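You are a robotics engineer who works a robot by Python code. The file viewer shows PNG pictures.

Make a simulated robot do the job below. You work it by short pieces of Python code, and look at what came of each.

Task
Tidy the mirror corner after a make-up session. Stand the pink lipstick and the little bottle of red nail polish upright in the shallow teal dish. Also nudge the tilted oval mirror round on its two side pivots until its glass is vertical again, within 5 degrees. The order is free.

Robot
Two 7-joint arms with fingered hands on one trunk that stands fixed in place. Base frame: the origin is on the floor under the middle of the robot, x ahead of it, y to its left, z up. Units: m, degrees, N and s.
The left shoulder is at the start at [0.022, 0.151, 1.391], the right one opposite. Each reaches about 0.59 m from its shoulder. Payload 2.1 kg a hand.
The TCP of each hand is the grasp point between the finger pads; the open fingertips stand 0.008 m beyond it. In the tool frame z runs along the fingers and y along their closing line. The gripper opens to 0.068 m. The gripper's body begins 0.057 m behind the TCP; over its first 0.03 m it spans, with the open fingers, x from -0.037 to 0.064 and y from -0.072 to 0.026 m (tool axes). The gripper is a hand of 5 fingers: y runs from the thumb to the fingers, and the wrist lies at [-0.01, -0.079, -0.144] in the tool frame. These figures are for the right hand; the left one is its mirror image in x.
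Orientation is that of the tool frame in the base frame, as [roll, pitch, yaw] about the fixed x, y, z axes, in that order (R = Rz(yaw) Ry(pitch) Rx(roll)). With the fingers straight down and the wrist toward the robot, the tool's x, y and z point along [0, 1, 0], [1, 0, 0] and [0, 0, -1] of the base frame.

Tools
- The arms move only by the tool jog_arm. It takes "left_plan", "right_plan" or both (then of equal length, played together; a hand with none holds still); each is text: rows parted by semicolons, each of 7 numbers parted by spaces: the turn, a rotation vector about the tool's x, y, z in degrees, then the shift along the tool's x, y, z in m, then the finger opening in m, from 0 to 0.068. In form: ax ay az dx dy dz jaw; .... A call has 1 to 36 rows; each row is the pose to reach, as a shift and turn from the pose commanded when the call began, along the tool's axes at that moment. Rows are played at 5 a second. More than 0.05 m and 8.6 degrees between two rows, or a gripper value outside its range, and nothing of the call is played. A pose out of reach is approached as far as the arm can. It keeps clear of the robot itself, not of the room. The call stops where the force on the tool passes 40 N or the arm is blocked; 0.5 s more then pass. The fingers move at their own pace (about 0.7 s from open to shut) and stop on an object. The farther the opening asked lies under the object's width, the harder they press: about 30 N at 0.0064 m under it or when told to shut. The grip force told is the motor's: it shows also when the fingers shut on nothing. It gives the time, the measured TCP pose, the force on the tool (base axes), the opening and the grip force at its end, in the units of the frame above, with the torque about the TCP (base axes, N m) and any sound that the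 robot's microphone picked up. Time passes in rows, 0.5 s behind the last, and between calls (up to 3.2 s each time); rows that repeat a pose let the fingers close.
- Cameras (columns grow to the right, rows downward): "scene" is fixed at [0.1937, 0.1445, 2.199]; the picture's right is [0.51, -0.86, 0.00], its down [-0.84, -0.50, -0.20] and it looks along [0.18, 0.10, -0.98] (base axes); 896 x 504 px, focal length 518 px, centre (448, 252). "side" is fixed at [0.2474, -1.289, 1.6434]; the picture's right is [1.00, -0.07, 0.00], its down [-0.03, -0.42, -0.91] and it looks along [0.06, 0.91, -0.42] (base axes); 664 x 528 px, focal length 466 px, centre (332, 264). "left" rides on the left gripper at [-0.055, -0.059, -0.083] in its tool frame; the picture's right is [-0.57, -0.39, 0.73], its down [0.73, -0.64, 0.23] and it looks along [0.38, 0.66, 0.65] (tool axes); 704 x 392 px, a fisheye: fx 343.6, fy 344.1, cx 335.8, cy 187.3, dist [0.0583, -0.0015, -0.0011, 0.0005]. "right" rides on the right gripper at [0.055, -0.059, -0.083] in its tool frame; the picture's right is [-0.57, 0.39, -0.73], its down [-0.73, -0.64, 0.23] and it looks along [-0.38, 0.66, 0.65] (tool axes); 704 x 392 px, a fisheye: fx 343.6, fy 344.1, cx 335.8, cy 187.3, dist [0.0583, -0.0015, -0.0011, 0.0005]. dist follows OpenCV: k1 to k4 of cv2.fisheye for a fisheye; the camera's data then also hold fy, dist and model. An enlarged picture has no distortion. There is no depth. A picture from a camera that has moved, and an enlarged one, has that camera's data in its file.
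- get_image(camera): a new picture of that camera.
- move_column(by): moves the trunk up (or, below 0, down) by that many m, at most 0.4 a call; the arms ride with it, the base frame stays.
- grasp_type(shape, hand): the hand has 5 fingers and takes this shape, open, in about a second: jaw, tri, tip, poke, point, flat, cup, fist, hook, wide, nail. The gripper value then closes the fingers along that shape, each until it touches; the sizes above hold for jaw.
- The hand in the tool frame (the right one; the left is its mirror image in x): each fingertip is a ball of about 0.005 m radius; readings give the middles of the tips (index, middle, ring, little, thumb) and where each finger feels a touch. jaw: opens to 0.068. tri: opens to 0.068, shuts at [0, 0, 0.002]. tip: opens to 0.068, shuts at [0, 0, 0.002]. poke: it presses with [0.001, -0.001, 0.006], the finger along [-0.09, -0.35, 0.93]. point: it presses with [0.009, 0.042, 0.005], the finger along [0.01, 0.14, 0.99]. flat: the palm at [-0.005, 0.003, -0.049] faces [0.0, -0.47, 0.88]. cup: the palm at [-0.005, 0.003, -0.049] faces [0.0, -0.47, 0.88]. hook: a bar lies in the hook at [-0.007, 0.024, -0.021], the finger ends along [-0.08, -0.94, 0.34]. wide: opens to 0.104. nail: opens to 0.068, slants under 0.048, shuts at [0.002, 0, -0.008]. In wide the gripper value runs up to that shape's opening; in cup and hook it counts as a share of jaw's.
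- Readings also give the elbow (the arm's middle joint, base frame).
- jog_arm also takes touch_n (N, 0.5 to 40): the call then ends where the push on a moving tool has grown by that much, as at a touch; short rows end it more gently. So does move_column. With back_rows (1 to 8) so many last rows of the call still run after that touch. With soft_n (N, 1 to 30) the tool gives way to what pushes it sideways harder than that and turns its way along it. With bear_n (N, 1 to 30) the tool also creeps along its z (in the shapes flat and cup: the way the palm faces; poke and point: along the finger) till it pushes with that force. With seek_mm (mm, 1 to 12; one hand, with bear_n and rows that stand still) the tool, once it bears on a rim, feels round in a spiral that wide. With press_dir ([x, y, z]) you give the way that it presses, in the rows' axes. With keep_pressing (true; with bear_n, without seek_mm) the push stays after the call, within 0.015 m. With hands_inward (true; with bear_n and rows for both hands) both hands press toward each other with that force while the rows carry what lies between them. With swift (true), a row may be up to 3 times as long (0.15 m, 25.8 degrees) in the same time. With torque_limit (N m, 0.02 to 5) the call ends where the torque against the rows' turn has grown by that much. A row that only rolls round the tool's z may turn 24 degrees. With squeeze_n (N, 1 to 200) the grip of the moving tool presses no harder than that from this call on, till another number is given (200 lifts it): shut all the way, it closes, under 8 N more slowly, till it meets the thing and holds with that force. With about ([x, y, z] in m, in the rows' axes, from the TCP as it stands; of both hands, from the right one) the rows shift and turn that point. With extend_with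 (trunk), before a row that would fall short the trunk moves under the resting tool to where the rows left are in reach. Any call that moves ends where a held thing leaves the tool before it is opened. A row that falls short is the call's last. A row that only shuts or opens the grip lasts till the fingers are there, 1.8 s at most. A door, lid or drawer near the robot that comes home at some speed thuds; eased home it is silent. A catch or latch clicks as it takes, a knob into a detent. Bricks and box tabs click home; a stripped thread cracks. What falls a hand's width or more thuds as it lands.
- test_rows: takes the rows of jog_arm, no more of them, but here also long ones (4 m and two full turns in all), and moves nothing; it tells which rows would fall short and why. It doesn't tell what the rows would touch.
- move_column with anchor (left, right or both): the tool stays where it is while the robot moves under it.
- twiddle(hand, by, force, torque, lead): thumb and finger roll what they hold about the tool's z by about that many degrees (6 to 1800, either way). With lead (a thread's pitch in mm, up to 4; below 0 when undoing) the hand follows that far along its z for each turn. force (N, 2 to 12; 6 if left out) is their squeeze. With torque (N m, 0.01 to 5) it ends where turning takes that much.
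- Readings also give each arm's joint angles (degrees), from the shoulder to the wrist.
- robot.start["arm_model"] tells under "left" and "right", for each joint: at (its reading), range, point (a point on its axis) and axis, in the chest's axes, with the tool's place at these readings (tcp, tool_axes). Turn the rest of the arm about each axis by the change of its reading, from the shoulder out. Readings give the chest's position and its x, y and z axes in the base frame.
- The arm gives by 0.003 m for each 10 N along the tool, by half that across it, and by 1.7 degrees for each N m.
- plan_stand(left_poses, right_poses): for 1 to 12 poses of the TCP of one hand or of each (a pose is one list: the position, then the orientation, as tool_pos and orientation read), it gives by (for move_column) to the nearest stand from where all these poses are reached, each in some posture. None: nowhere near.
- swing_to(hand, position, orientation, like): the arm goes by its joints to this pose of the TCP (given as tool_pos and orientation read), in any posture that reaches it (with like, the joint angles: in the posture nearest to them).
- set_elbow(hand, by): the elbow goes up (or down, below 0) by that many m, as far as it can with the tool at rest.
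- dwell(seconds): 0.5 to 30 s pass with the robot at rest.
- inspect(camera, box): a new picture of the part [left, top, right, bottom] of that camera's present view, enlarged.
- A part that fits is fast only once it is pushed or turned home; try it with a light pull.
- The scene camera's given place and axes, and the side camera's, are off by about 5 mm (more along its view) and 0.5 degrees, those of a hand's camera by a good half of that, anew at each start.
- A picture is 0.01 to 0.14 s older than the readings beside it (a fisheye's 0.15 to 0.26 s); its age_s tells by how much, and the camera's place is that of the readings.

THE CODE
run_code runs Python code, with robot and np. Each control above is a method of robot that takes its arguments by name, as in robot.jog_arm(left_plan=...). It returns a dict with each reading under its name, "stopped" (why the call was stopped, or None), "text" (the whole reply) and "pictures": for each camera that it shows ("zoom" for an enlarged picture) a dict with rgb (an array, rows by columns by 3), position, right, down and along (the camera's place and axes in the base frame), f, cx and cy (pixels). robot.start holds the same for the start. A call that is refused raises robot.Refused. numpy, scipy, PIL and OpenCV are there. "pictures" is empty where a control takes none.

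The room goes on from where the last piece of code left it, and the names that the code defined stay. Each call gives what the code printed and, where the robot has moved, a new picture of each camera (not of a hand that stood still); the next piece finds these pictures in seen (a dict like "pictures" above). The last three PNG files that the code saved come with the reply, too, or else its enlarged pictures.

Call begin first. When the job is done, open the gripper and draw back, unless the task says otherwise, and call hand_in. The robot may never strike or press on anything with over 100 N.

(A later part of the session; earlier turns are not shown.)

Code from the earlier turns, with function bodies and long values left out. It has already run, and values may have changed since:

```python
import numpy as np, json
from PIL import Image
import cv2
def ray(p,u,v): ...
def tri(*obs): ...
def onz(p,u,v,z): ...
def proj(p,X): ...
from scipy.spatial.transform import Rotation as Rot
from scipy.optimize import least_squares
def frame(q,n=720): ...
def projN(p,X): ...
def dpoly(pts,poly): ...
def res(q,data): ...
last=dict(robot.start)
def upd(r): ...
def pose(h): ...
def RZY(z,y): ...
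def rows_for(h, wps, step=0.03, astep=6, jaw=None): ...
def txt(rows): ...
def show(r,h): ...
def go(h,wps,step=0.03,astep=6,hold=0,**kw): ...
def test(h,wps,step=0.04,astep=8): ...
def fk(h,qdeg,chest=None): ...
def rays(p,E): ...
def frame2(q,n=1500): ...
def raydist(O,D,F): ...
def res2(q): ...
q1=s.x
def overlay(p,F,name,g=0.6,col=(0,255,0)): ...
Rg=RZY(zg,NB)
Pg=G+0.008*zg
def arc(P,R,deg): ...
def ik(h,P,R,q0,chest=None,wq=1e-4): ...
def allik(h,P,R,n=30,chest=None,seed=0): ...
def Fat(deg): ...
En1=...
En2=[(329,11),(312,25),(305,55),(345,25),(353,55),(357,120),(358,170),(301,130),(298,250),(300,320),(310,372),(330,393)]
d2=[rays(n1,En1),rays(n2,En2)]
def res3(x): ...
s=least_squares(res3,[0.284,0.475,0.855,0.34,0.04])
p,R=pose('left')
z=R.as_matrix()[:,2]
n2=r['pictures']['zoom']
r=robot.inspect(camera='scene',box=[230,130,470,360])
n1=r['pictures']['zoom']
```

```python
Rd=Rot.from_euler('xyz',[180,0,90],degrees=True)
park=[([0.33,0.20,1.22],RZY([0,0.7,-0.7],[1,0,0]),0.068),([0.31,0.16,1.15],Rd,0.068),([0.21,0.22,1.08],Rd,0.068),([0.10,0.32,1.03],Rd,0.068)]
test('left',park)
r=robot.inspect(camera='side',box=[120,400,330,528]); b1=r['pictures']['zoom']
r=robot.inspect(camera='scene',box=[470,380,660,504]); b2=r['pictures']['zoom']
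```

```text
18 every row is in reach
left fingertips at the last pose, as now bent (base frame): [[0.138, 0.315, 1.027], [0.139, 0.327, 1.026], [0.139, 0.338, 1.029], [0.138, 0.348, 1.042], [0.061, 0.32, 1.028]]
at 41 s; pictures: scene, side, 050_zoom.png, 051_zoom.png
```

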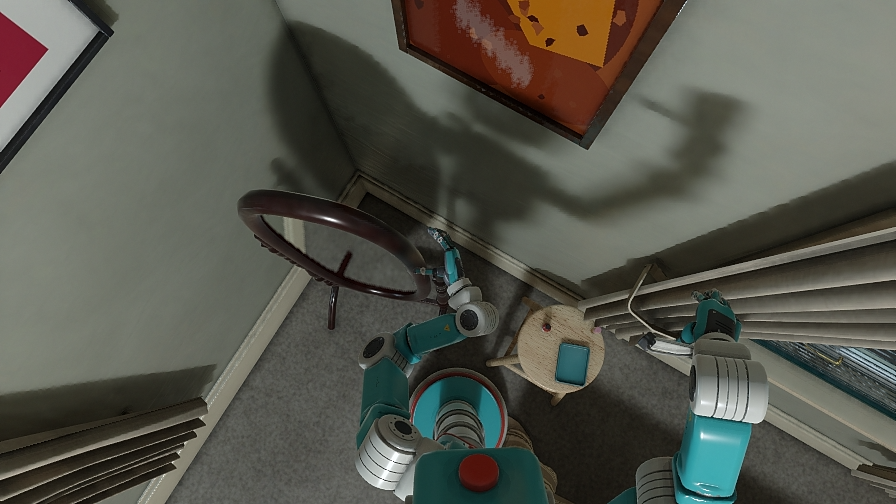

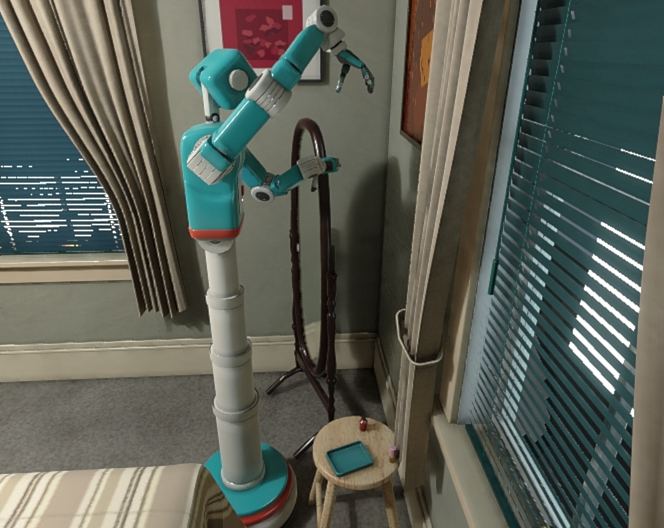

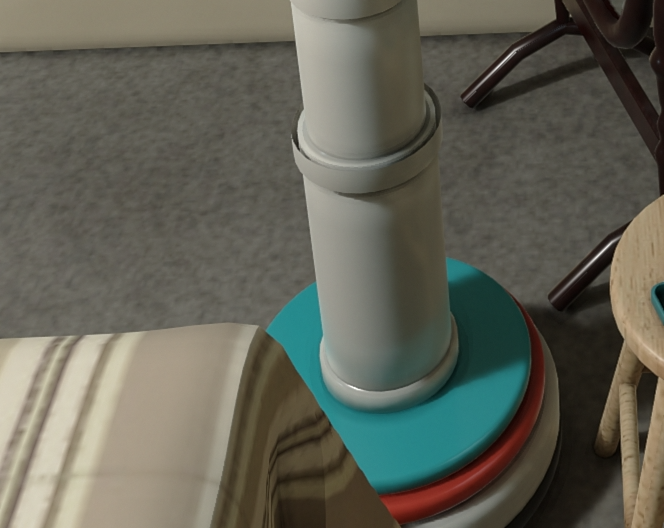

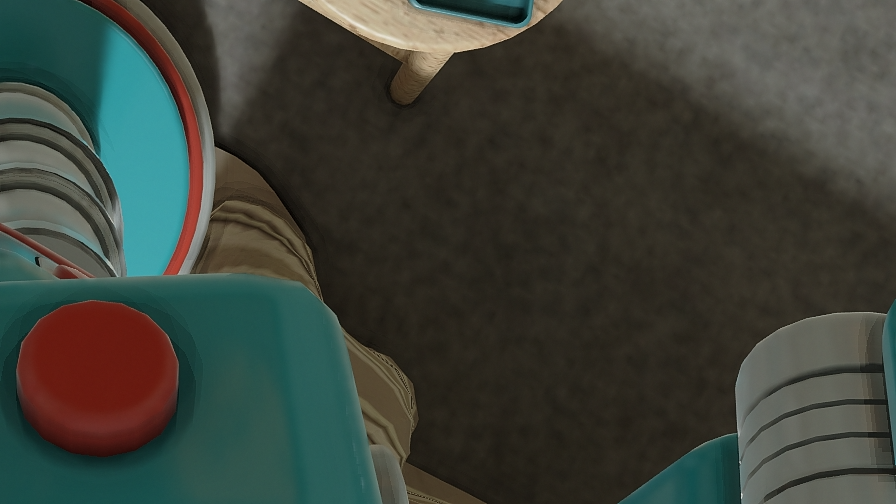

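```python
o,d=ray(b1,255,325)
for y in(-0.2,-0.3,-0.4):print('bed',o+d*(y-o[1])/d[1])
r=go('left',park,step=0.025,astep=5)
def Rgr(pitch,yawd):
    # pitch: lean of fingers from straight down toward forward; yaw: heading
    return Rot.from_euler('z',yawd,degrees=True)*Rot.from_euler('y',-pitch,degrees=True)*RZY([0,0,-1],[0,-1,0])
for pit in(20,30,40,50,60):
  for yw in (0,15):
    e=list(Rgr(pit,yw).as_euler('xyz',degrees=True))
    print(pit,yw,robot.plan_stand(right_poses=[[0.517,-0.222,0.495]+e,[0.517,-0.222,0.56]+e,[0.444,-0.079,0.485]+e,[0.38,-0.21,0.50]+e])['text'])
```

```text
bed [-0.0867 -0.2     0.4659]
bed [-0.056 -0.3    0.574]
bed [-0.0253 -0.4     0.6821]
t 47.5 stopped None
  tool_pos [0.0986, 0.3209, 1.0268];  orientation [179.9, 0.2, 89.8];  ft_force [0.6, -0.4, 0.5];  wrist_torque [0.01, 0.04, -0.03];  width 0.0653;  grip_force 0.1;  joint angles [-56.5, 18.7, 35.9, 109.9, 69.5, -37.2, -43.3];  elbow [-0.1379, 0.236, 1.2647];
   left joints allow a turn about the tool's z of: [210.0, -40.0] | trunk travel left (down, up): [-0.63, 0.274] | chest position: [0.0048, 0.0018, 1.3901]
20 0 by: None
20 15 by: -0.6
30 0 by: -0.6
30 15 by: -0.6
40 0 by: -0.6
40 15 by: -0.6
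50 0 by: -0.6
50 15 by: -0.6
60 0 by: -0.6
60 15 by: -0.6
at 47 s; pictures: scene, left, side
```

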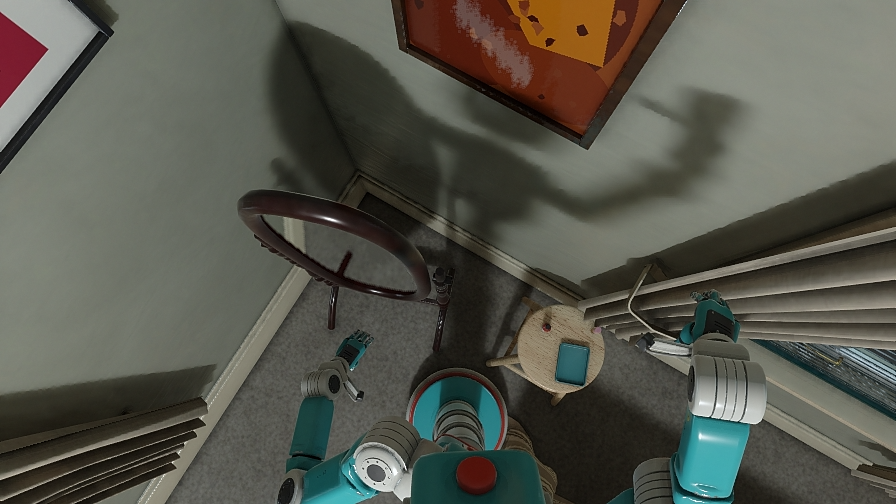

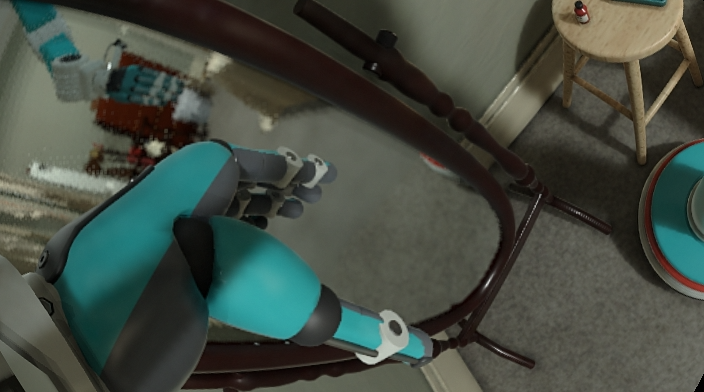

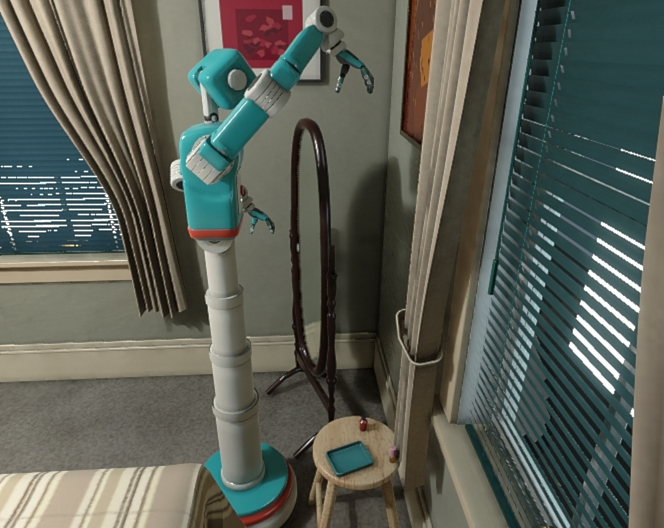

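```python
ch=np.array([0.02,0,0.77])
for nm,P in dict(lip=[0.517,-0.222,0.495],dish=[0.38,-0.21,0.50]).items():
    print(nm)
    for m,q in allik('right',np.array(P),Rgr(45,15),30,chest=ch)[:8]:
        pts,_=fk('right',q,ch);print(round(m),np.round(q),'elbow',np.round(pts[3],3),'wrist',np.round(pts[5],3))
Ph=np.array([0.38,-0.20,1.29])
for m,q in allik('right',Ph,Rgr(45,15),30)[:8]:
    pts,_=fk('right',q);print(round(m),np.round(q),'elbow',np.round(pts[3],3),'wrist',np.round(pts[5],3))
print(last['right_joint angles'])
```

```text
lip
35 [ 40.  12. -18.  52. -23. -49. 115.] elbow [ 0.191 -0.189  0.619] wrist [ 0.392 -0.174  0.59 ]
34 [ 51.  25. -59.  52.  -1. -53. 138.] elbow [ 0.204 -0.225  0.648] wrist [ 0.392 -0.174  0.59 ]
31 [ 39.   8.  -9.  52. -28. -47. 109.] elbow [ 0.19  -0.177  0.615] wrist [ 0.392 -0.174  0.59 ]
27 [ 39.   4.  -2.  52. -32. -45. 105.] elbow [ 0.19  -0.168  0.614] wrist [ 0.392 -0.174  0.59 ]
21 [ 39.   0.   7.  52. 143.  42. -80.] elbow [ 0.191 -0.156  0.614] wrist [ 0.392 -0.174  0.59 ]
20 [ 39.  -3.  14.  52. -41. -40.  96.] elbow [ 0.192 -0.147  0.615] wrist [ 0.392 -0.174  0.59 ]
20 [ 39.  -3.  14.  52. -41. -40.  96.] elbow [ 0.192 -0.146  0.615] wrist [ 0.392 -0.174  0.59 ]
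20 [ 62.  28. -86.  52.  12. -52. 152.] elbow [ 0.216 -0.232  0.674] wrist [ 0.392 -0.174  0.59 ]
dish
30 [ -1.   7.  -3. 111. -26. -64.  99.] elbow [ 0.056 -0.178  0.553] wrist [ 0.255 -0.162  0.595]
27 [ 20.  47. -48. 111. -11. -80. 145.] elbow [ 0.106 -0.298  0.621] wrist [ 0.255 -0.162  0.595]
26 [ -1.   3.  -0. 111. -27. -62.  95.] elbow [ 0.056 -0.165  0.551] wrist [ 0.255 -0.162  0.595]
12 [  0. -11.  11. 111. -28. -55.  79.] elbow [ 0.06  -0.117  0.554] wrist [ 0.254 -0.162  0.595]
11 [   1.  -12.   12.  111.  152.   55. -102.] elbow [ 0.061 -0.113  0.555] wrist [ 0.255 -0.162  0.595]
11 [ -1.   4.  -1. 111. 153.  63. -84.] elbow [ 0.056 -0.168  0.552] wrist [ 0.255 -0.162  0.595]
11 [ -1.   5.  -1. 111. 153.  63. -84.] elbow [ 0.056 -0.17   0.552] wrist [ 0.255 -0.162  0.595]
6 [  2.  23. -17. 111. 158.  72. -64.] elbow [ 0.066 -0.232  0.568] wrist [ 0.255 -0.162  0.595]
15 [  30.   -7.    5.  127.  149.   99. -116.] elbow [ 0.149 -0.124  1.213] wrist [ 0.255 -0.152  1.385]
15 [  30.   -5.    4.  127.  -30. -100.   66.] elbow [ 0.149 -0.131  1.212] wrist [ 0.254 -0.152  1.385]
15 [  76.   59.  -75.  127.   30. -100.  148.] elbow [ 0.151 -0.325  1.363] wrist [ 0.255 -0.152  1.385]
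14 [  77.   59.  -76.  127. -150.  100.  -31.] elbow [ 0.151 -0.325  1.365] wrist [ 0.254 -0.152  1.385]
9 [  65.   57.  -62.  127. -155.  104.  -38.] elbow [ 0.151 -0.321  1.342] wrist [ 0.254 -0.152  1.385]
9 [  30.    6.   -3.  127.  -22. -106.   78.] elbow [ 0.148 -0.173  1.213] wrist [ 0.254 -0.152  1.385]
9 [  29.    2.   -1.  127.  155.  104. -107.] elbow [ 0.148 -0.156  1.211] wrist [ 0.255 -0.152  1.385]
7 [  51.   51.  -44.  127.   18. -108.  131.] elbow [ 0.15  -0.308  1.307] wrist [ 0.255 -0.152  1.385]
[135.5, 11.7, -81.6, 38.9, -92.9, 102.3, -152.6]
at 47 s; pictures: none, as the robot has not moved
```

```python
Pa=np.array([0.27,-0.36,1.15]);Ra=Rgr(30,0)
w=[([0.33,-0.25,1.38],Rot.from_euler('z',-40,degrees=True)*Rd,0.068),(Pa,Ra,0.068)]
test('right',w)
sol=allik('right',Pa,Ra,30)
for m,q in sol[:14]:
    pts,_=fk('right',q);print(round(m),np.round(q),'elbow',np.round(pts[3],3),'wrist',np.round(pts[5],3))
```

```text
14 every row is in reach
right fingertips at the last pose, as now bent (base frame): [[0.274, -0.398, 1.149], [0.265, -0.399, 1.142], [0.254, -0.399, 1.14], [0.239, -0.397, 1.145], [0.27, -0.321, 1.148]]
21 [-26.  61.  10. 123.  12. -82. 128.] elbow [-0.003 -0.343  1.287] wrist [ 0.19  -0.281  1.27 ]
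21 [  4.  -1.  40. 123. -15. -80.  56.] elbow [ 0.055 -0.162  1.173] wrist [ 0.189 -0.281  1.27 ]
21 [  3.   1.  38. 123. -14. -81.  59.] elbow [ 0.048 -0.171  1.173] wrist [ 0.189 -0.281  1.27 ]
13 [  72.   90. -107.  123.   20.  -74.  159.] elbow [ 0.04  -0.369  1.376] wrist [ 0.19  -0.281  1.27 ]
13 [ 31.  90. -67. 123.  20. -73. 159.] elbow [ 0.041 -0.369  1.376] wrist [ 0.19  -0.281  1.27 ]
13 [ 13. -10.  48. 123. -18. -76.  42.] elbow [ 0.085 -0.13   1.181] wrist [ 0.189 -0.281  1.27 ]
10 [ 17. -13.  53. 123. -20. -75.  37.] elbow [ 0.098 -0.119  1.187] wrist [ 0.189 -0.281  1.27 ]
5 [  23.  -17.   58.  123.  159.   72. -149.] elbow [ 0.115 -0.107  1.196] wrist [ 0.19  -0.281  1.27 ]
4 [ -16.   91.  -20.  123. -160.   73.  -21.] elbow [ 0.042 -0.369  1.378] wrist [ 0.189 -0.281  1.27 ]
4 [  -1.   90.  -34.  123. -160.   73.  -21.] elbow [ 0.041 -0.369  1.377] wrist [ 0.189 -0.281  1.27 ]
4 [  41.   90.  -76.  123. -160.   73.  -21.] elbow [ 0.041 -0.369  1.376] wrist [ 0.189 -0.281  1.27 ]
3 [ 83. -20. 118. 123. -17. -50. -36.] elbow [ 0.23  -0.098  1.349] wrist [ 0.19  -0.281  1.27 ]
2 [ 30. -21.  65. 123. -22. -69.  22.] elbow [ 0.135 -0.094  1.211] wrist [ 0.189 -0.281  1.27 ]
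1 [  32.  -22.   68.  123.  158.   68. -160.] elbow [ 0.141 -0.091  1.216] wrist [ 0.19  -0.281  1.27 ]
at 47 s; pictures: scene, side
```

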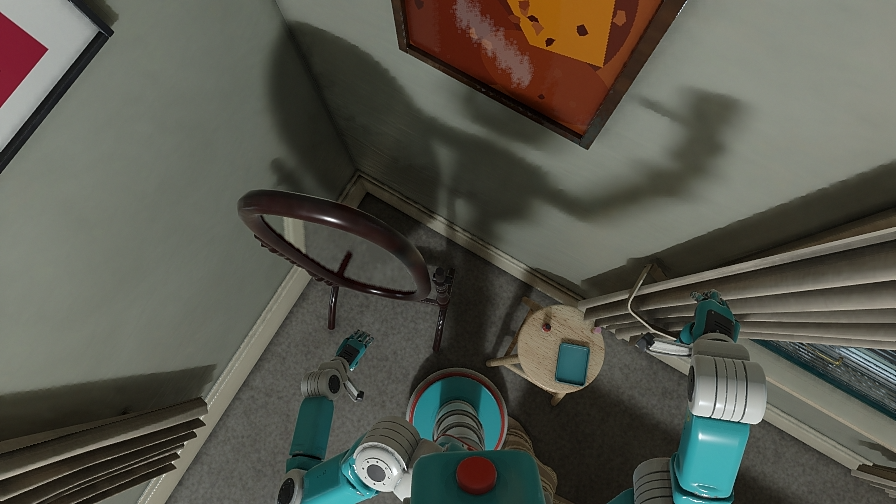

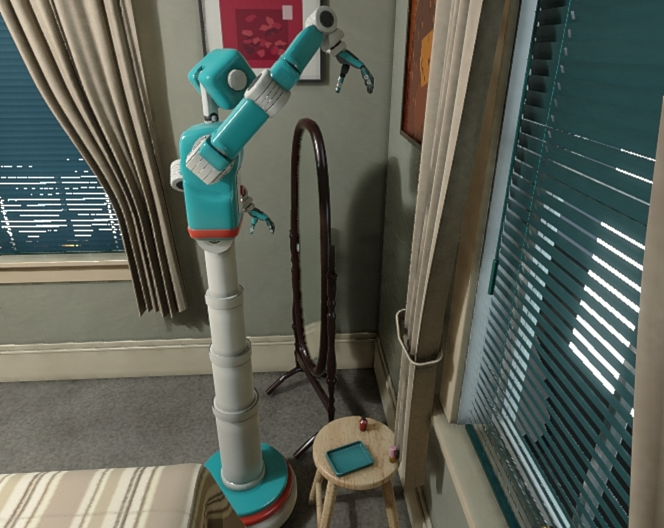

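```python
r=go('right',w,step=0.025,astep=5)
qa=np.array(last['right_joint angles']);qt,e=ik('right',Pa,Ra,[-10,35,15,123,0,-85,100]);print(qt,e)
for t in np.linspace(0,1,11):
    pts,_=fk('right',qa+(qt-qa)*t);print(round(t,1),np.round(pts[3],2),np.round(pts[5],2),np.round(pts[7],2))
```

```text
t 53.0 stopped None
  tool_pos [0.2684, -0.3595, 1.1487];  orientation [-180.0, -30.0, 0.0];  ft_force [-0.2, -1.0, 0.3];  wrist_torque [0.04, 0.0, 0.0];  width 0.0676;  grip_force 0.1;  joint angles [82.0, 90.7, -117.4, 124.0, -160.5, 73.8, -20.7];  elbow [0.0409, -0.3672, 1.374];
   right joints allow a turn about the tool's z of: [300.0, 0.0] | trunk travel left (down, up): [-0.63, 0.274] | chest position: [0.0042, -0.0015, 1.3902]
[-15.7831  34.5067  18.6782 123.5323   0.5772 -86.2906  99.4906] 4.63439127111105e-06
0.0 [ 0.04 -0.37  1.38] [ 0.19 -0.28  1.27] [ 0.27 -0.36  1.15]
0.1 [ 0.06 -0.37  1.37] [ 0.2  -0.26  1.28] [ 0.3  -0.28  1.14]
0.2 [ 0.08 -0.36  1.36] [ 0.22 -0.24  1.28] [ 0.32 -0.19  1.16]
0.3 [ 0.09 -0.36  1.34] [ 0.23 -0.22  1.29] [ 0.33 -0.12  1.2 ]
0.4 [ 0.1  -0.35  1.32] [ 0.24 -0.2   1.29] [ 0.35 -0.08  1.26]
0.5 [ 0.1  -0.34  1.3 ] [ 0.24 -0.19  1.3 ] [ 0.37 -0.09  1.31]
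0.6 [ 0.09 -0.33  1.28] [ 0.24 -0.19  1.3 ] [ 0.39 -0.14  1.34]
0.7 [ 0.08 -0.32  1.25] [ 0.24 -0.2   1.3 ] [ 0.4  -0.2   1.33]
0.8 [ 0.05 -0.31  1.24] [ 0.23 -0.22  1.29] [ 0.39 -0.28  1.28]
0.9 [ 0.03 -0.3   1.22] [ 0.22 -0.25  1.28] [ 0.34 -0.33  1.22]
1.0 [-0.01 -0.28  1.21] [ 0.19 -0.28  1.27] [ 0.27 -0.36  1.15]
at 53 s; pictures: scene, right, side
```

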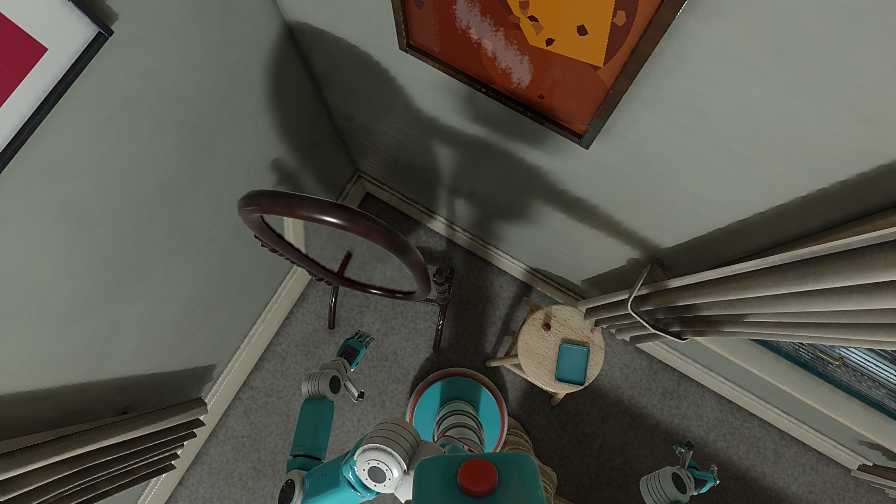

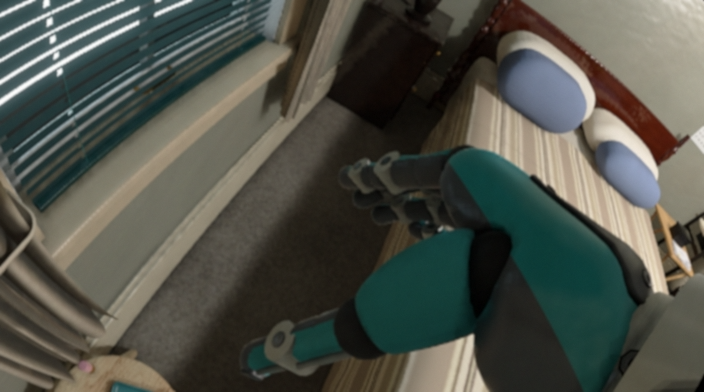

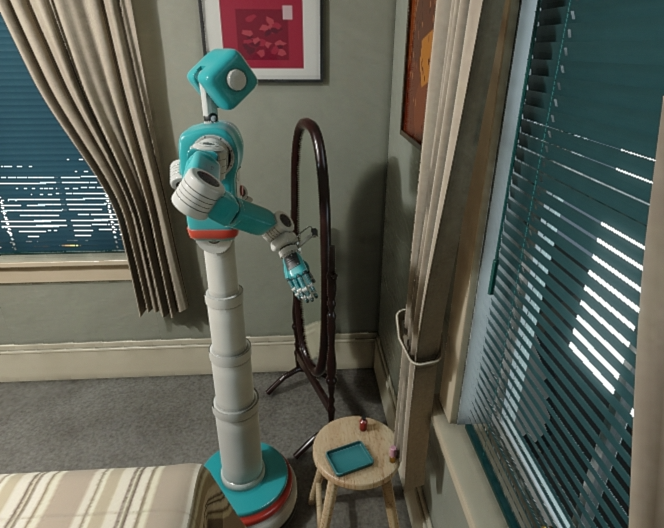

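```python
Pb=np.array([0.36,-0.21,1.22]);Rb=Rgr(45,15)
qt,e=ik('right',Pb,Rb,[10,20,-10,125,-20,-90,95]);print(qt,e)
for t in np.linspace(0,1,6):
    pts,_=fk('right',qa+(qt-qa)*t);print(round(t,1),np.round(pts[3],2),np.round(pts[5],2),np.round(pts[7],2))
r=upd(robot.swing_to(hand='right',position=list(Pb),orientation=list(Rb.as_euler('xyz',degrees=True)),like=list(qt)));show(r,'right')
```

```text
[ 11.4041  17.7921  -7.9229 128.8332 -16.4969 -93.8588  95.3363] 5.407540420534161e-06
0.0 [ 0.04 -0.37  1.38] [ 0.19 -0.28  1.27] [ 0.27 -0.36  1.15]
0.2 [ 0.09 -0.36  1.36] [ 0.22 -0.22  1.28] [ 0.32 -0.17  1.17]
0.4 [ 0.12 -0.33  1.32] [ 0.24 -0.17  1.3 ] [ 0.33 -0.03  1.28]
0.6 [ 0.14 -0.3   1.27] [ 0.24 -0.13  1.32] [ 0.36 -0.05  1.4 ]
0.8 [ 0.12 -0.26  1.23] [ 0.24 -0.13  1.33] [ 0.4  -0.16  1.36]
1.0 [ 0.08 -0.22  1.19] [ 0.23 -0.16  1.31] [ 0.36 -0.21  1.22]
t 56.8 stopped None
  tool_pos [0.3603, -0.2097, 1.2199];  orientation [179.9, -44.7, 14.8];  ft_force [0.3, -0.1, 0.7];  wrist_torque [-0.02, 0.0, -0.02];  width 0.0677;  grip_force 0.1;  joint angles [17.7, 40.8, -24.0, 129.8, -3.7, -98.3, 119.9];  elbow [0.0958, -0.2865, 1.2344];
   trunk travel left (down, up): [-0.63, 0.274] | chest position: [0.0034, 0.0007, 1.3892]
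at 57 s; pictures: scene, right, side
```

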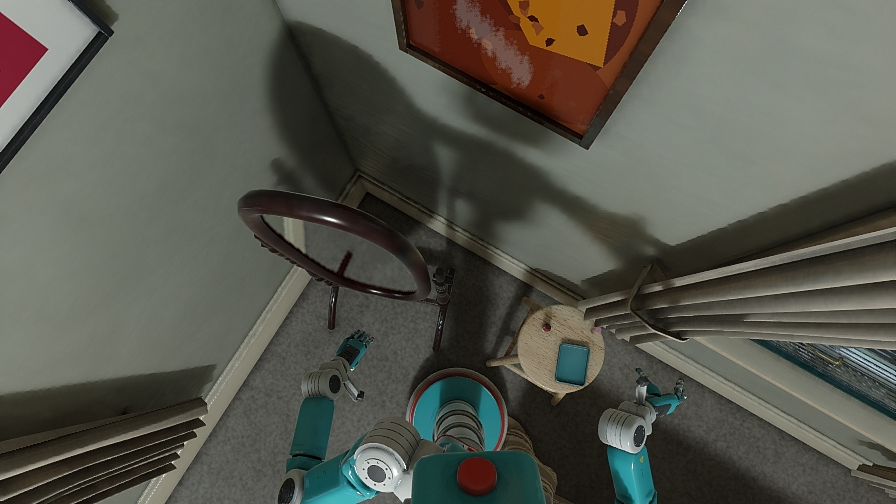

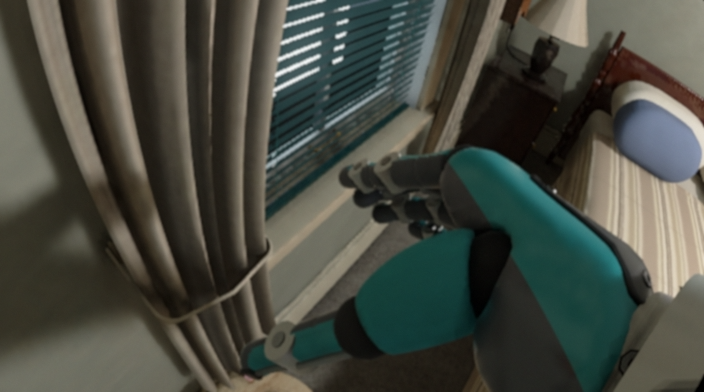

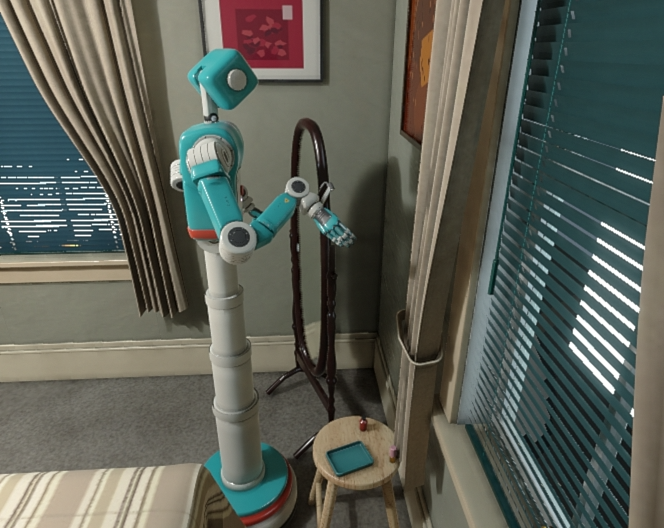

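```python
r=upd(robot.move_column(by=-0.38));show(r,'right');show(r,'left');print(r['chest axes'])
```

```text
t 62.0 stopped None
  tool_pos [0.3605, -0.2089, 0.8421];  orientation [179.6, -44.9, 15.1];  ft_force [-0.1, -0.6, 0.3];  wrist_torque [-0.01, 0.01, -0.01];  width 0.0677;  grip_force 0.0;  joint angles [11.3, 4.4, 1.4, 138.5, -22.0, -91.7, 80.1];  elbow [0.0905, -0.1692, 0.7969];
   trunk travel left (down, up): [-0.25, 0.654] | chest position: [0.0321, -0.0004, 1.0129]
t 62.0 stopped None
  tool_pos [0.0995, 0.3189, 0.65];  orientation [180.0, 0.2, 89.8];  ft_force [0.4, 0.2, -0.5];  wrist_torque [0.04, -0.01, 0.02];  width 0.0653;  grip_force 0.0;  joint angles [-62.5, 26.2, 30.9, 110.6, 81.2, -22.5, -46.6];  elbow [-0.1204, 0.2585, 0.924];
   trunk travel left (down, up): [-0.25, 0.654] | chest position: [0.0321, -0.0004, 1.0129]
[[0.9905, -0.0001, -0.1372], [0.0, 1.0, -0.0009], [0.1372, 0.0009, 0.9905]]
at 62 s; pictures: scene, right, left, side
```

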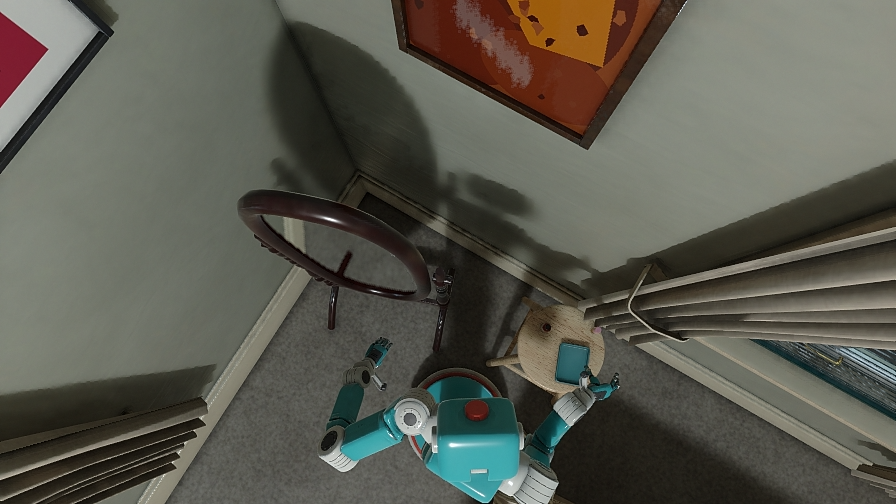

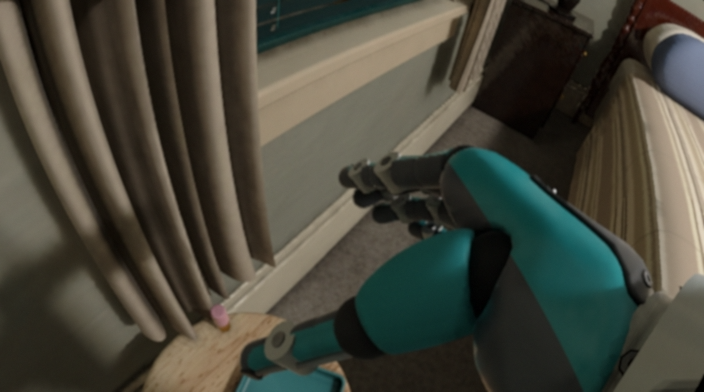

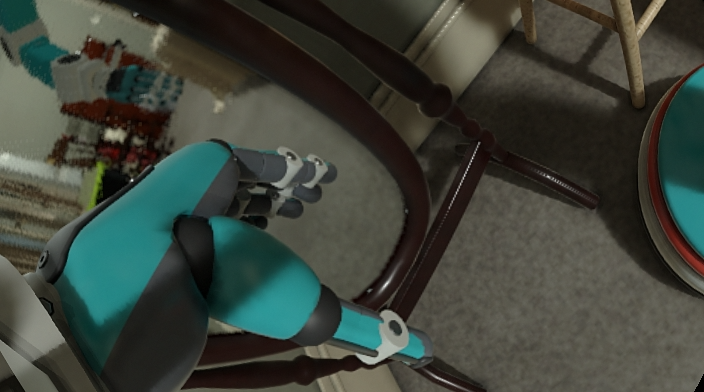

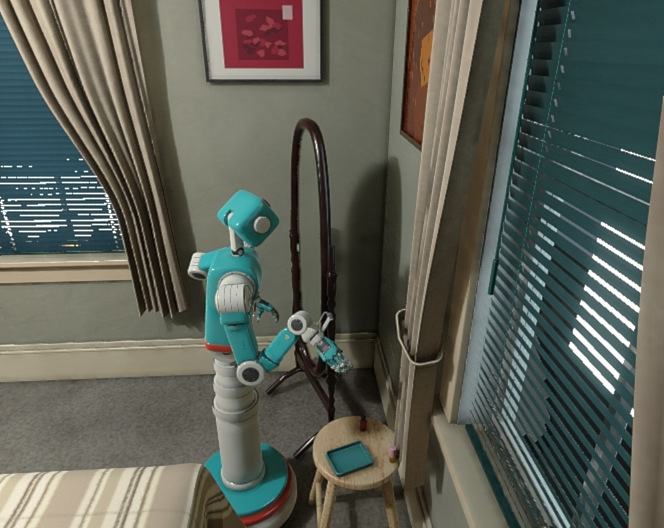

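```python
r=go('right',[([0.41,-0.21,0.68],Rb,0.068)],step=0.02)
r=upd(robot.move_column(by=-0.13,anchor='right'));show(r,'right');show(r,'left');print(r['chest axes'])
```

```text
t 64.1 stopped None
  tool_pos [0.4091, -0.2081, 0.6782];  orientation [-179.8, -45.1, 15.2];  ft_force [-0.8, -0.2, 0.2];  wrist_torque [-0.02, 0.01, -0.01];  width 0.0677;  grip_force 0.1;  joint angles [9.6, 12.8, -10.7, 91.5, -31.1, -52.9, 116.5];  elbow [0.0838, -0.1955, 0.7927];
   right joints allow a turn about the tool's z of: [210.0, -50.0] | trunk travel left (down, up): [-0.25, 0.654] | chest position: [0.0331, 0.0004, 1.01]
t 66.7 stopped None
  tool_pos [0.4087, -0.2107, 0.6794];  orientation [-179.9, -45.1, 15.1];  ft_force [-0.2, 0.4, -0.6];  wrist_torque [0.0, 0.04, -0.01];  width 0.0677;  grip_force 0.1;  joint angles [18.2, 17.6, -7.0, 126.9, -17.5, -86.3, 97.8];  elbow [0.1129, -0.2116, 0.6714];
   trunk travel left (down, up): [-0.12, 0.784] | chest position: [0.0534, 0.0005, 0.8806]
t 66.7 stopped None
  tool_pos [0.0994, 0.3199, 0.5195];  orientation [180.0, 0.2, 89.8];  ft_force [0.0, -0.6, 0.0];  wrist_torque [0.03, 0.0, 0.01];  width 0.0653;  grip_force 0.1;  joint angles [-58.6, 21.1, 34.0, 110.0, 89.5, -25.7, -58.5];  elbow [-0.1122, 0.2423, 0.7933];
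   trunk travel left (down, up): [-0.12, 0.784] | chest position: [0.0534, 0.0005, 0.8806]
[[0.973, -0.0002, -0.231], [0.0, 1.0, -0.0006], [0.231, 0.0006, 0.973]]
at 67 s; pictures: scene, right, left, side
```

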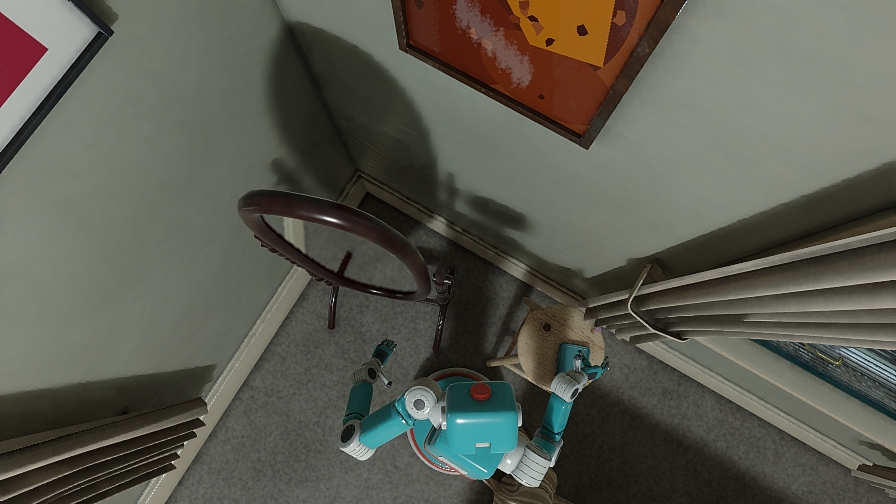

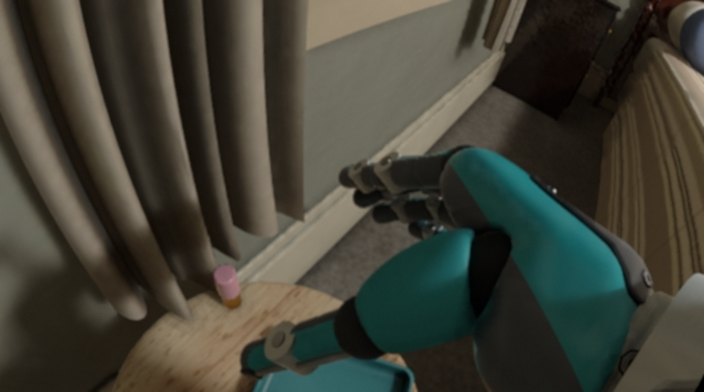

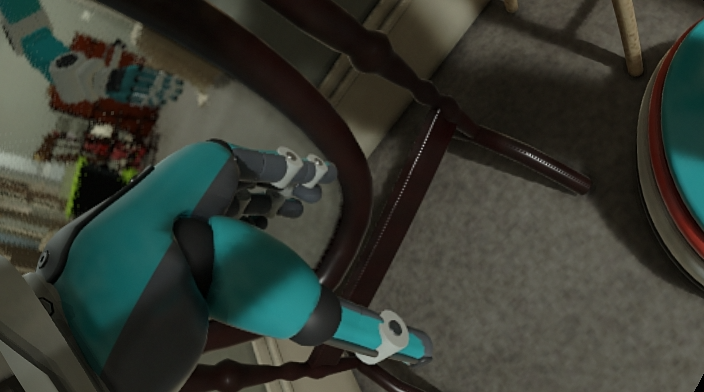

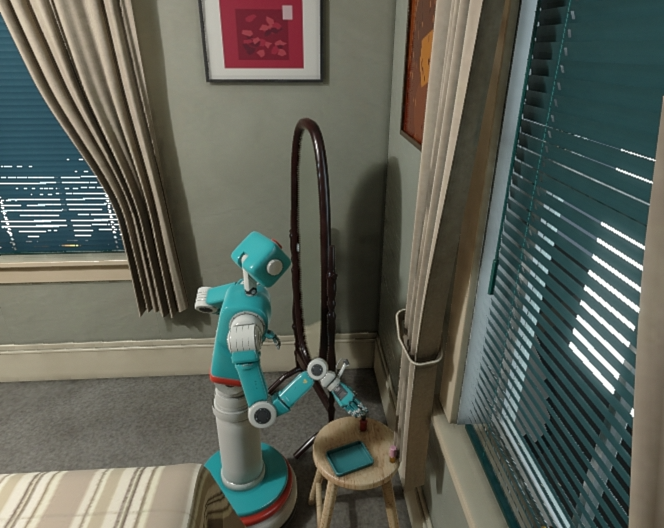

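```python
ra=robot.inspect(camera='right',box=[150,230,310,350])['pictures']['zoom']
r=go('right',[([0.42,-0.21,0.62],Rb,0.068)],step=0.02)
r=upd(robot.move_column(by=-0.08,anchor='right'));show(r,'right');show(r,'left');print(r['chest axes'])
r=go('right',[([0.43,-0.22,0.56],Rb,0.068)],step=0.015,touch_n=4)
rb=robot.inspect(camera='right',box=[130,160,330,310])['pictures']['zoom']
```

```text
t 67.8 stopped None
  tool_pos [0.4196, -0.2076, 0.6178];  orientation [-179.8, -45.0, 15.1];  ft_force [-0.8, 0.9, 0.4];  wrist_torque [-0.03, -0.05, 0.01];  width 0.0677;  grip_force 0.1;  joint angles [14.2, 14.9, -8.8, 113.1, -23.1, -70.7, 104.7];  elbow [0.1033, -0.2028, 0.6653];
   right joints allow a turn about the tool's z of: [220.0, -340.0] | trunk travel left (down, up): [-0.12, 0.784] | chest position: [0.0532, 0.0005, 0.8806]
t 69.8 stopped None
  tool_pos [0.4197, -0.2075, 0.6179];  orientation [-179.8, -45.0, 15.1];  ft_force [-0.1, -0.3, -0.1];  wrist_torque [-0.02, 0.01, 0.02];  width 0.0677;  grip_force 0.0;  joint angles [25.0, 17.1, -6.7, 131.0, -16.9, -92.6, 94.9];  elbow [0.1373, -0.2105, 0.5898];
   trunk travel left (down, up): [-0.04, 0.864] | chest position: [0.07, 0.0006, 0.801]
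t 69.8 stopped None
  tool_pos [0.0996, 0.3198, 0.4389];  orientation [180.0, 0.2, 89.8];  ft_force [0.1, -1.9, 0.1];  wrist_torque [0.01, -0.01, 0.01];  width 0.0653;  grip_force 0.0;  joint angles [-52.0, 13.6, 39.0, 109.1, 90.5, -33.5, -65.5];  elbow [-0.1017, 0.2178, 0.6991];
   trunk travel left (down, up): [-0.04, 0.864] | chest position: [0.07, 0.0006, 0.801]
[[0.9534, -0.0002, -0.3018], [0.0, 1.0, -0.0006], [0.3018, 0.0005, 0.9534]]
t 73.2 stopped None
  tool_pos [0.4302, -0.2195, 0.5604];  orientation [-179.8, -45.0, 14.6];  ft_force [-0.8, -0.5, -0.7];  wrist_torque [-0.02, 0.02, 0.02];  width 0.0677;  grip_force 0.0;  joint angles [18.8, 16.5, -5.6, 118.5, -19.3, -75.3, 100.8];  elbow [0.1179, -0.2119, 0.5861];
   right joints allow a turn about the tool's z of: [220.0, -350.0] | trunk travel left (down, up): [-0.04, 0.864] | chest position: [0.07, 0.0005, 0.8008]
at 73 s; pictures: scene, right, left, side, 076_zoom.png, 080_zoom.png
```

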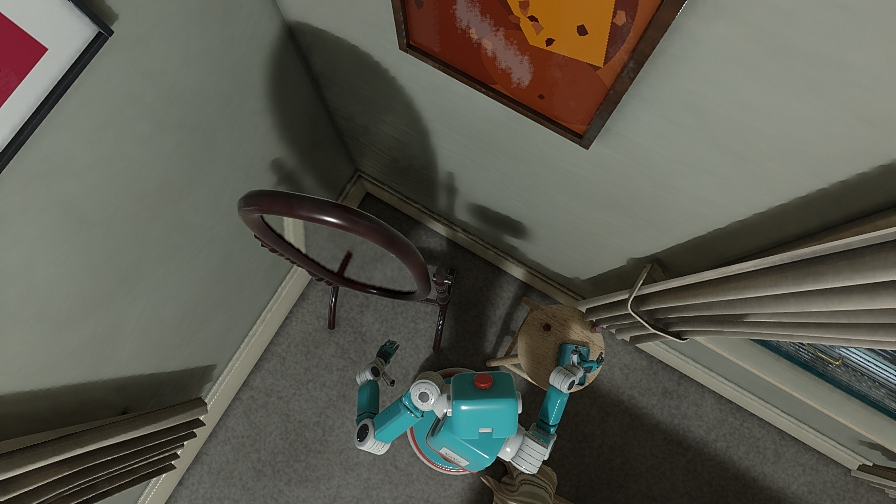

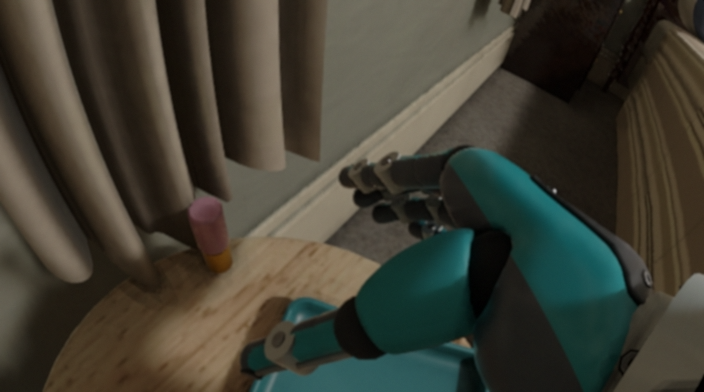

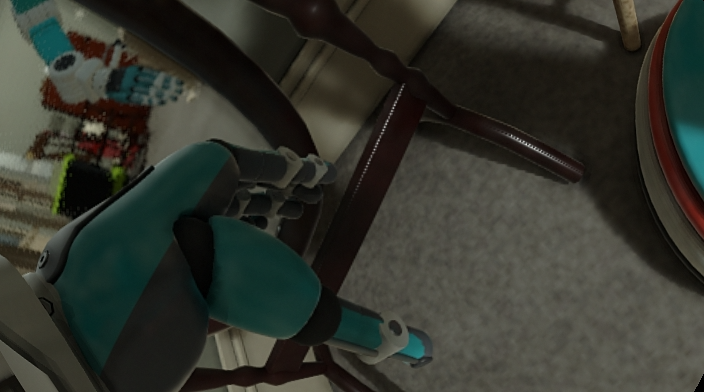

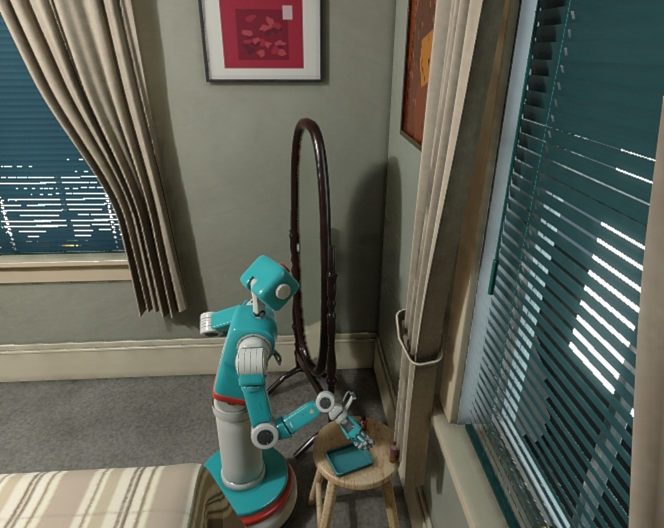

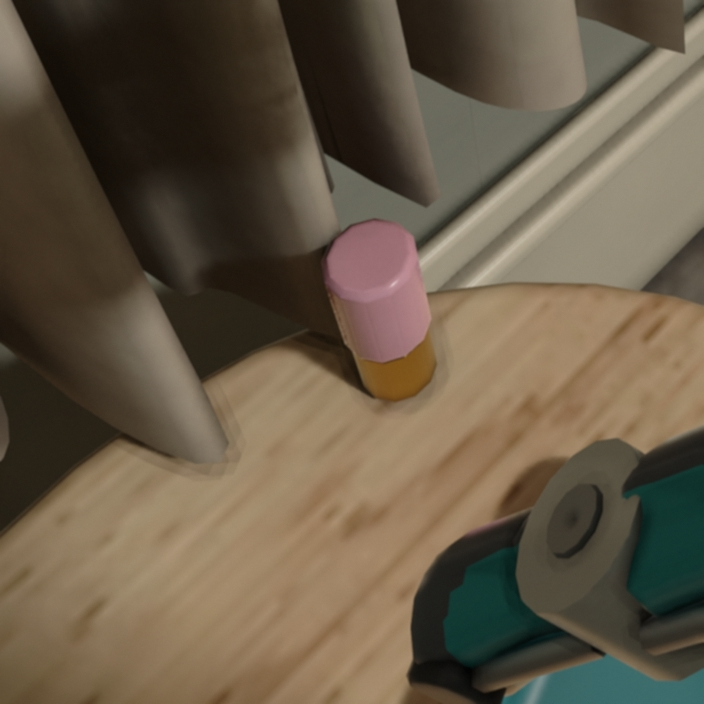

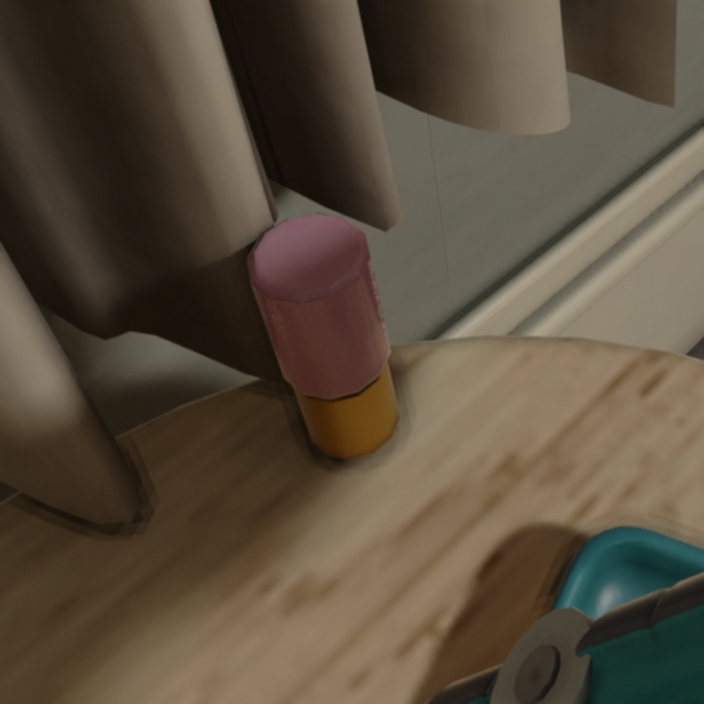

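```python
print('top',tri((ra,371,255),(rb,309,253)))
print('base',tri((ra,398,368),(rb,353,423)))
print('fold tip',tri((ra,430,205),(rb,388,230)))
print('fold at stool',tri((ra,222,461),(rb,128,522)))
print('fold',tri((ra,190,293),(rb,106,337)))
print('fold far',tri((ra,683,52),(rb,673,105)))
print('wood mark',tri((ra,655,326),(rb,650,374)),tri((ra,330,515),(rb,268,592)))
for z in (0.455,0.46):
    print([np.round(onz(rb,u,v,z),3) for u,v in [(20,500),(80,525),(128,522),(140,500),(390,345),(260,378),(520,337),(680,355)]])
sa=robot.inspect(camera='side',box=[320,400,420,485])['pictures']['zoom']
sb=robot.inspect(camera='scene',box=[520,300,630,385])['pictures']['zoom']
```

```text
top (array([ 0.5116, -0.2265,  0.5108]), [0.0003, 0.0003])
base (array([ 0.5097, -0.2249,  0.4572]), [0.0001, 0.0001])
fold tip (array([ 0.5262, -0.2523,  0.4831]), [0.0003, 0.0003])
fold at stool (array([ 0.5182, -0.1829,  0.4668]), [0.0, 0.0])
fold (array([ 0.5632, -0.2035,  0.4595]), [0.0002, 0.0002])
fold far (array([ 0.523 , -0.3473,  0.4587]), [0.0001, 0.0001])
wood mark (array([ 0.4687, -0.2742,  0.4606]), [0.001, 0.001]) (array([ 0.4958, -0.1926,  0.4522]), [0.0001, 0.0001])
[array([ 0.545, -0.173,  0.455]), array([ 0.532, -0.178,  0.455]), array([ 0.526, -0.184,  0.455]), array([ 0.528, -0.188,  0.455]), array([ 0.521, -0.243,  0.455]), array([ 0.534, -0.22 ,  0.455]), array([ 0.501, -0.264,  0.455]), array([ 0.47 , -0.285,  0.455])]
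[array([ 0.541, -0.173,  0.46 ]), array([ 0.528, -0.178,  0.46 ]), array([ 0.522, -0.183,  0.46 ]), array([ 0.525, -0.187,  0.46 ]), array([ 0.518, -0.242,  0.46 ]), array([ 0.531, -0.218,  0.46 ]), array([ 0.498, -0.262,  0.46 ]), array([ 0.468, -0.283,  0.46 ])]
at 73 s; pictures: 082_zoom.png, 083_zoom.png
```

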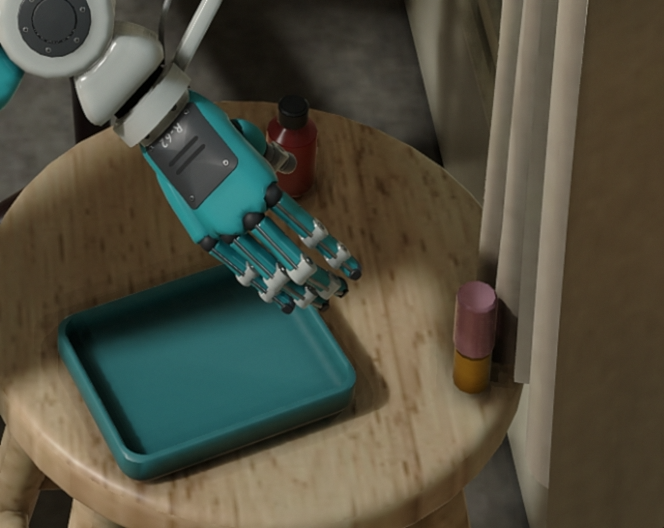

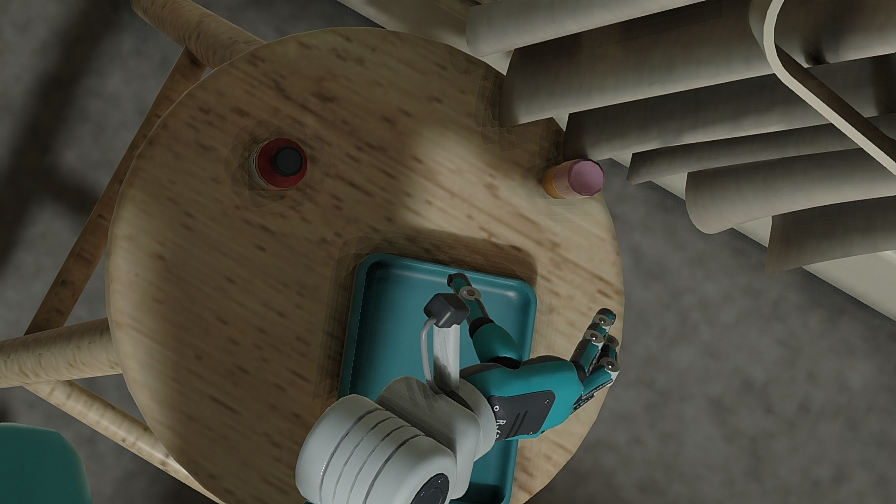

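```python
p,R=pose('right');tips=p+R.apply(np.array(last['right_fingertips']));print(tips)
for nm,c in dict(sa=sa,sb=sb).items(): print(nm,projN(c,tips))
R0=seen['right'];print('right',projN(R0,tips))
for nm,c in dict(a=sa,b=sb,c=R0).items():
    im=np.ascontiguousarray((np.clip((c['rgb']/255.)**0.6,0,1)*255).astype(np.uint8))
    sc=2
    im=cv2.resize(im,None,fx=sc,fy=sc,interpolation=cv2.INTER_CUBIC)
    for u,v in projN(c,tips): cv2.circle(im,(int((u+.5)*sc),int((v+.5)*sc)),3,(255,0,0),-1)
    Image.fromarray(im).save(nm+'.png')
```

```text
[[ 0.4436 -0.2553  0.5622]
 [ 0.4375 -0.2585  0.5531]
 [ 0.4279 -0.2607  0.5479]
 [ 0.4121 -0.2628  0.5497]
 [ 0.4205 -0.1819  0.5595]]
sa [[347.4301 279.9397]
 [335.2756 299.8099]
 [315.8057 312.4871]
 [284.0322 314.8792]
 [280.2267 175.2266]]
sb [[597.1046 334.1232]
 [592.2705 347.637 ]
 [584.7577 365.9743]
 [575.4622 394.6074]
 [450.8481 300.1664]]
right [[348.592  178.4086]
 [361.5725 196.8657]
 [380.6556 213.7491]
 [415.3789 228.0611]
 [259.8135 361.6935]]
at 73 s; pictures: a.png, b.png, c.png
```

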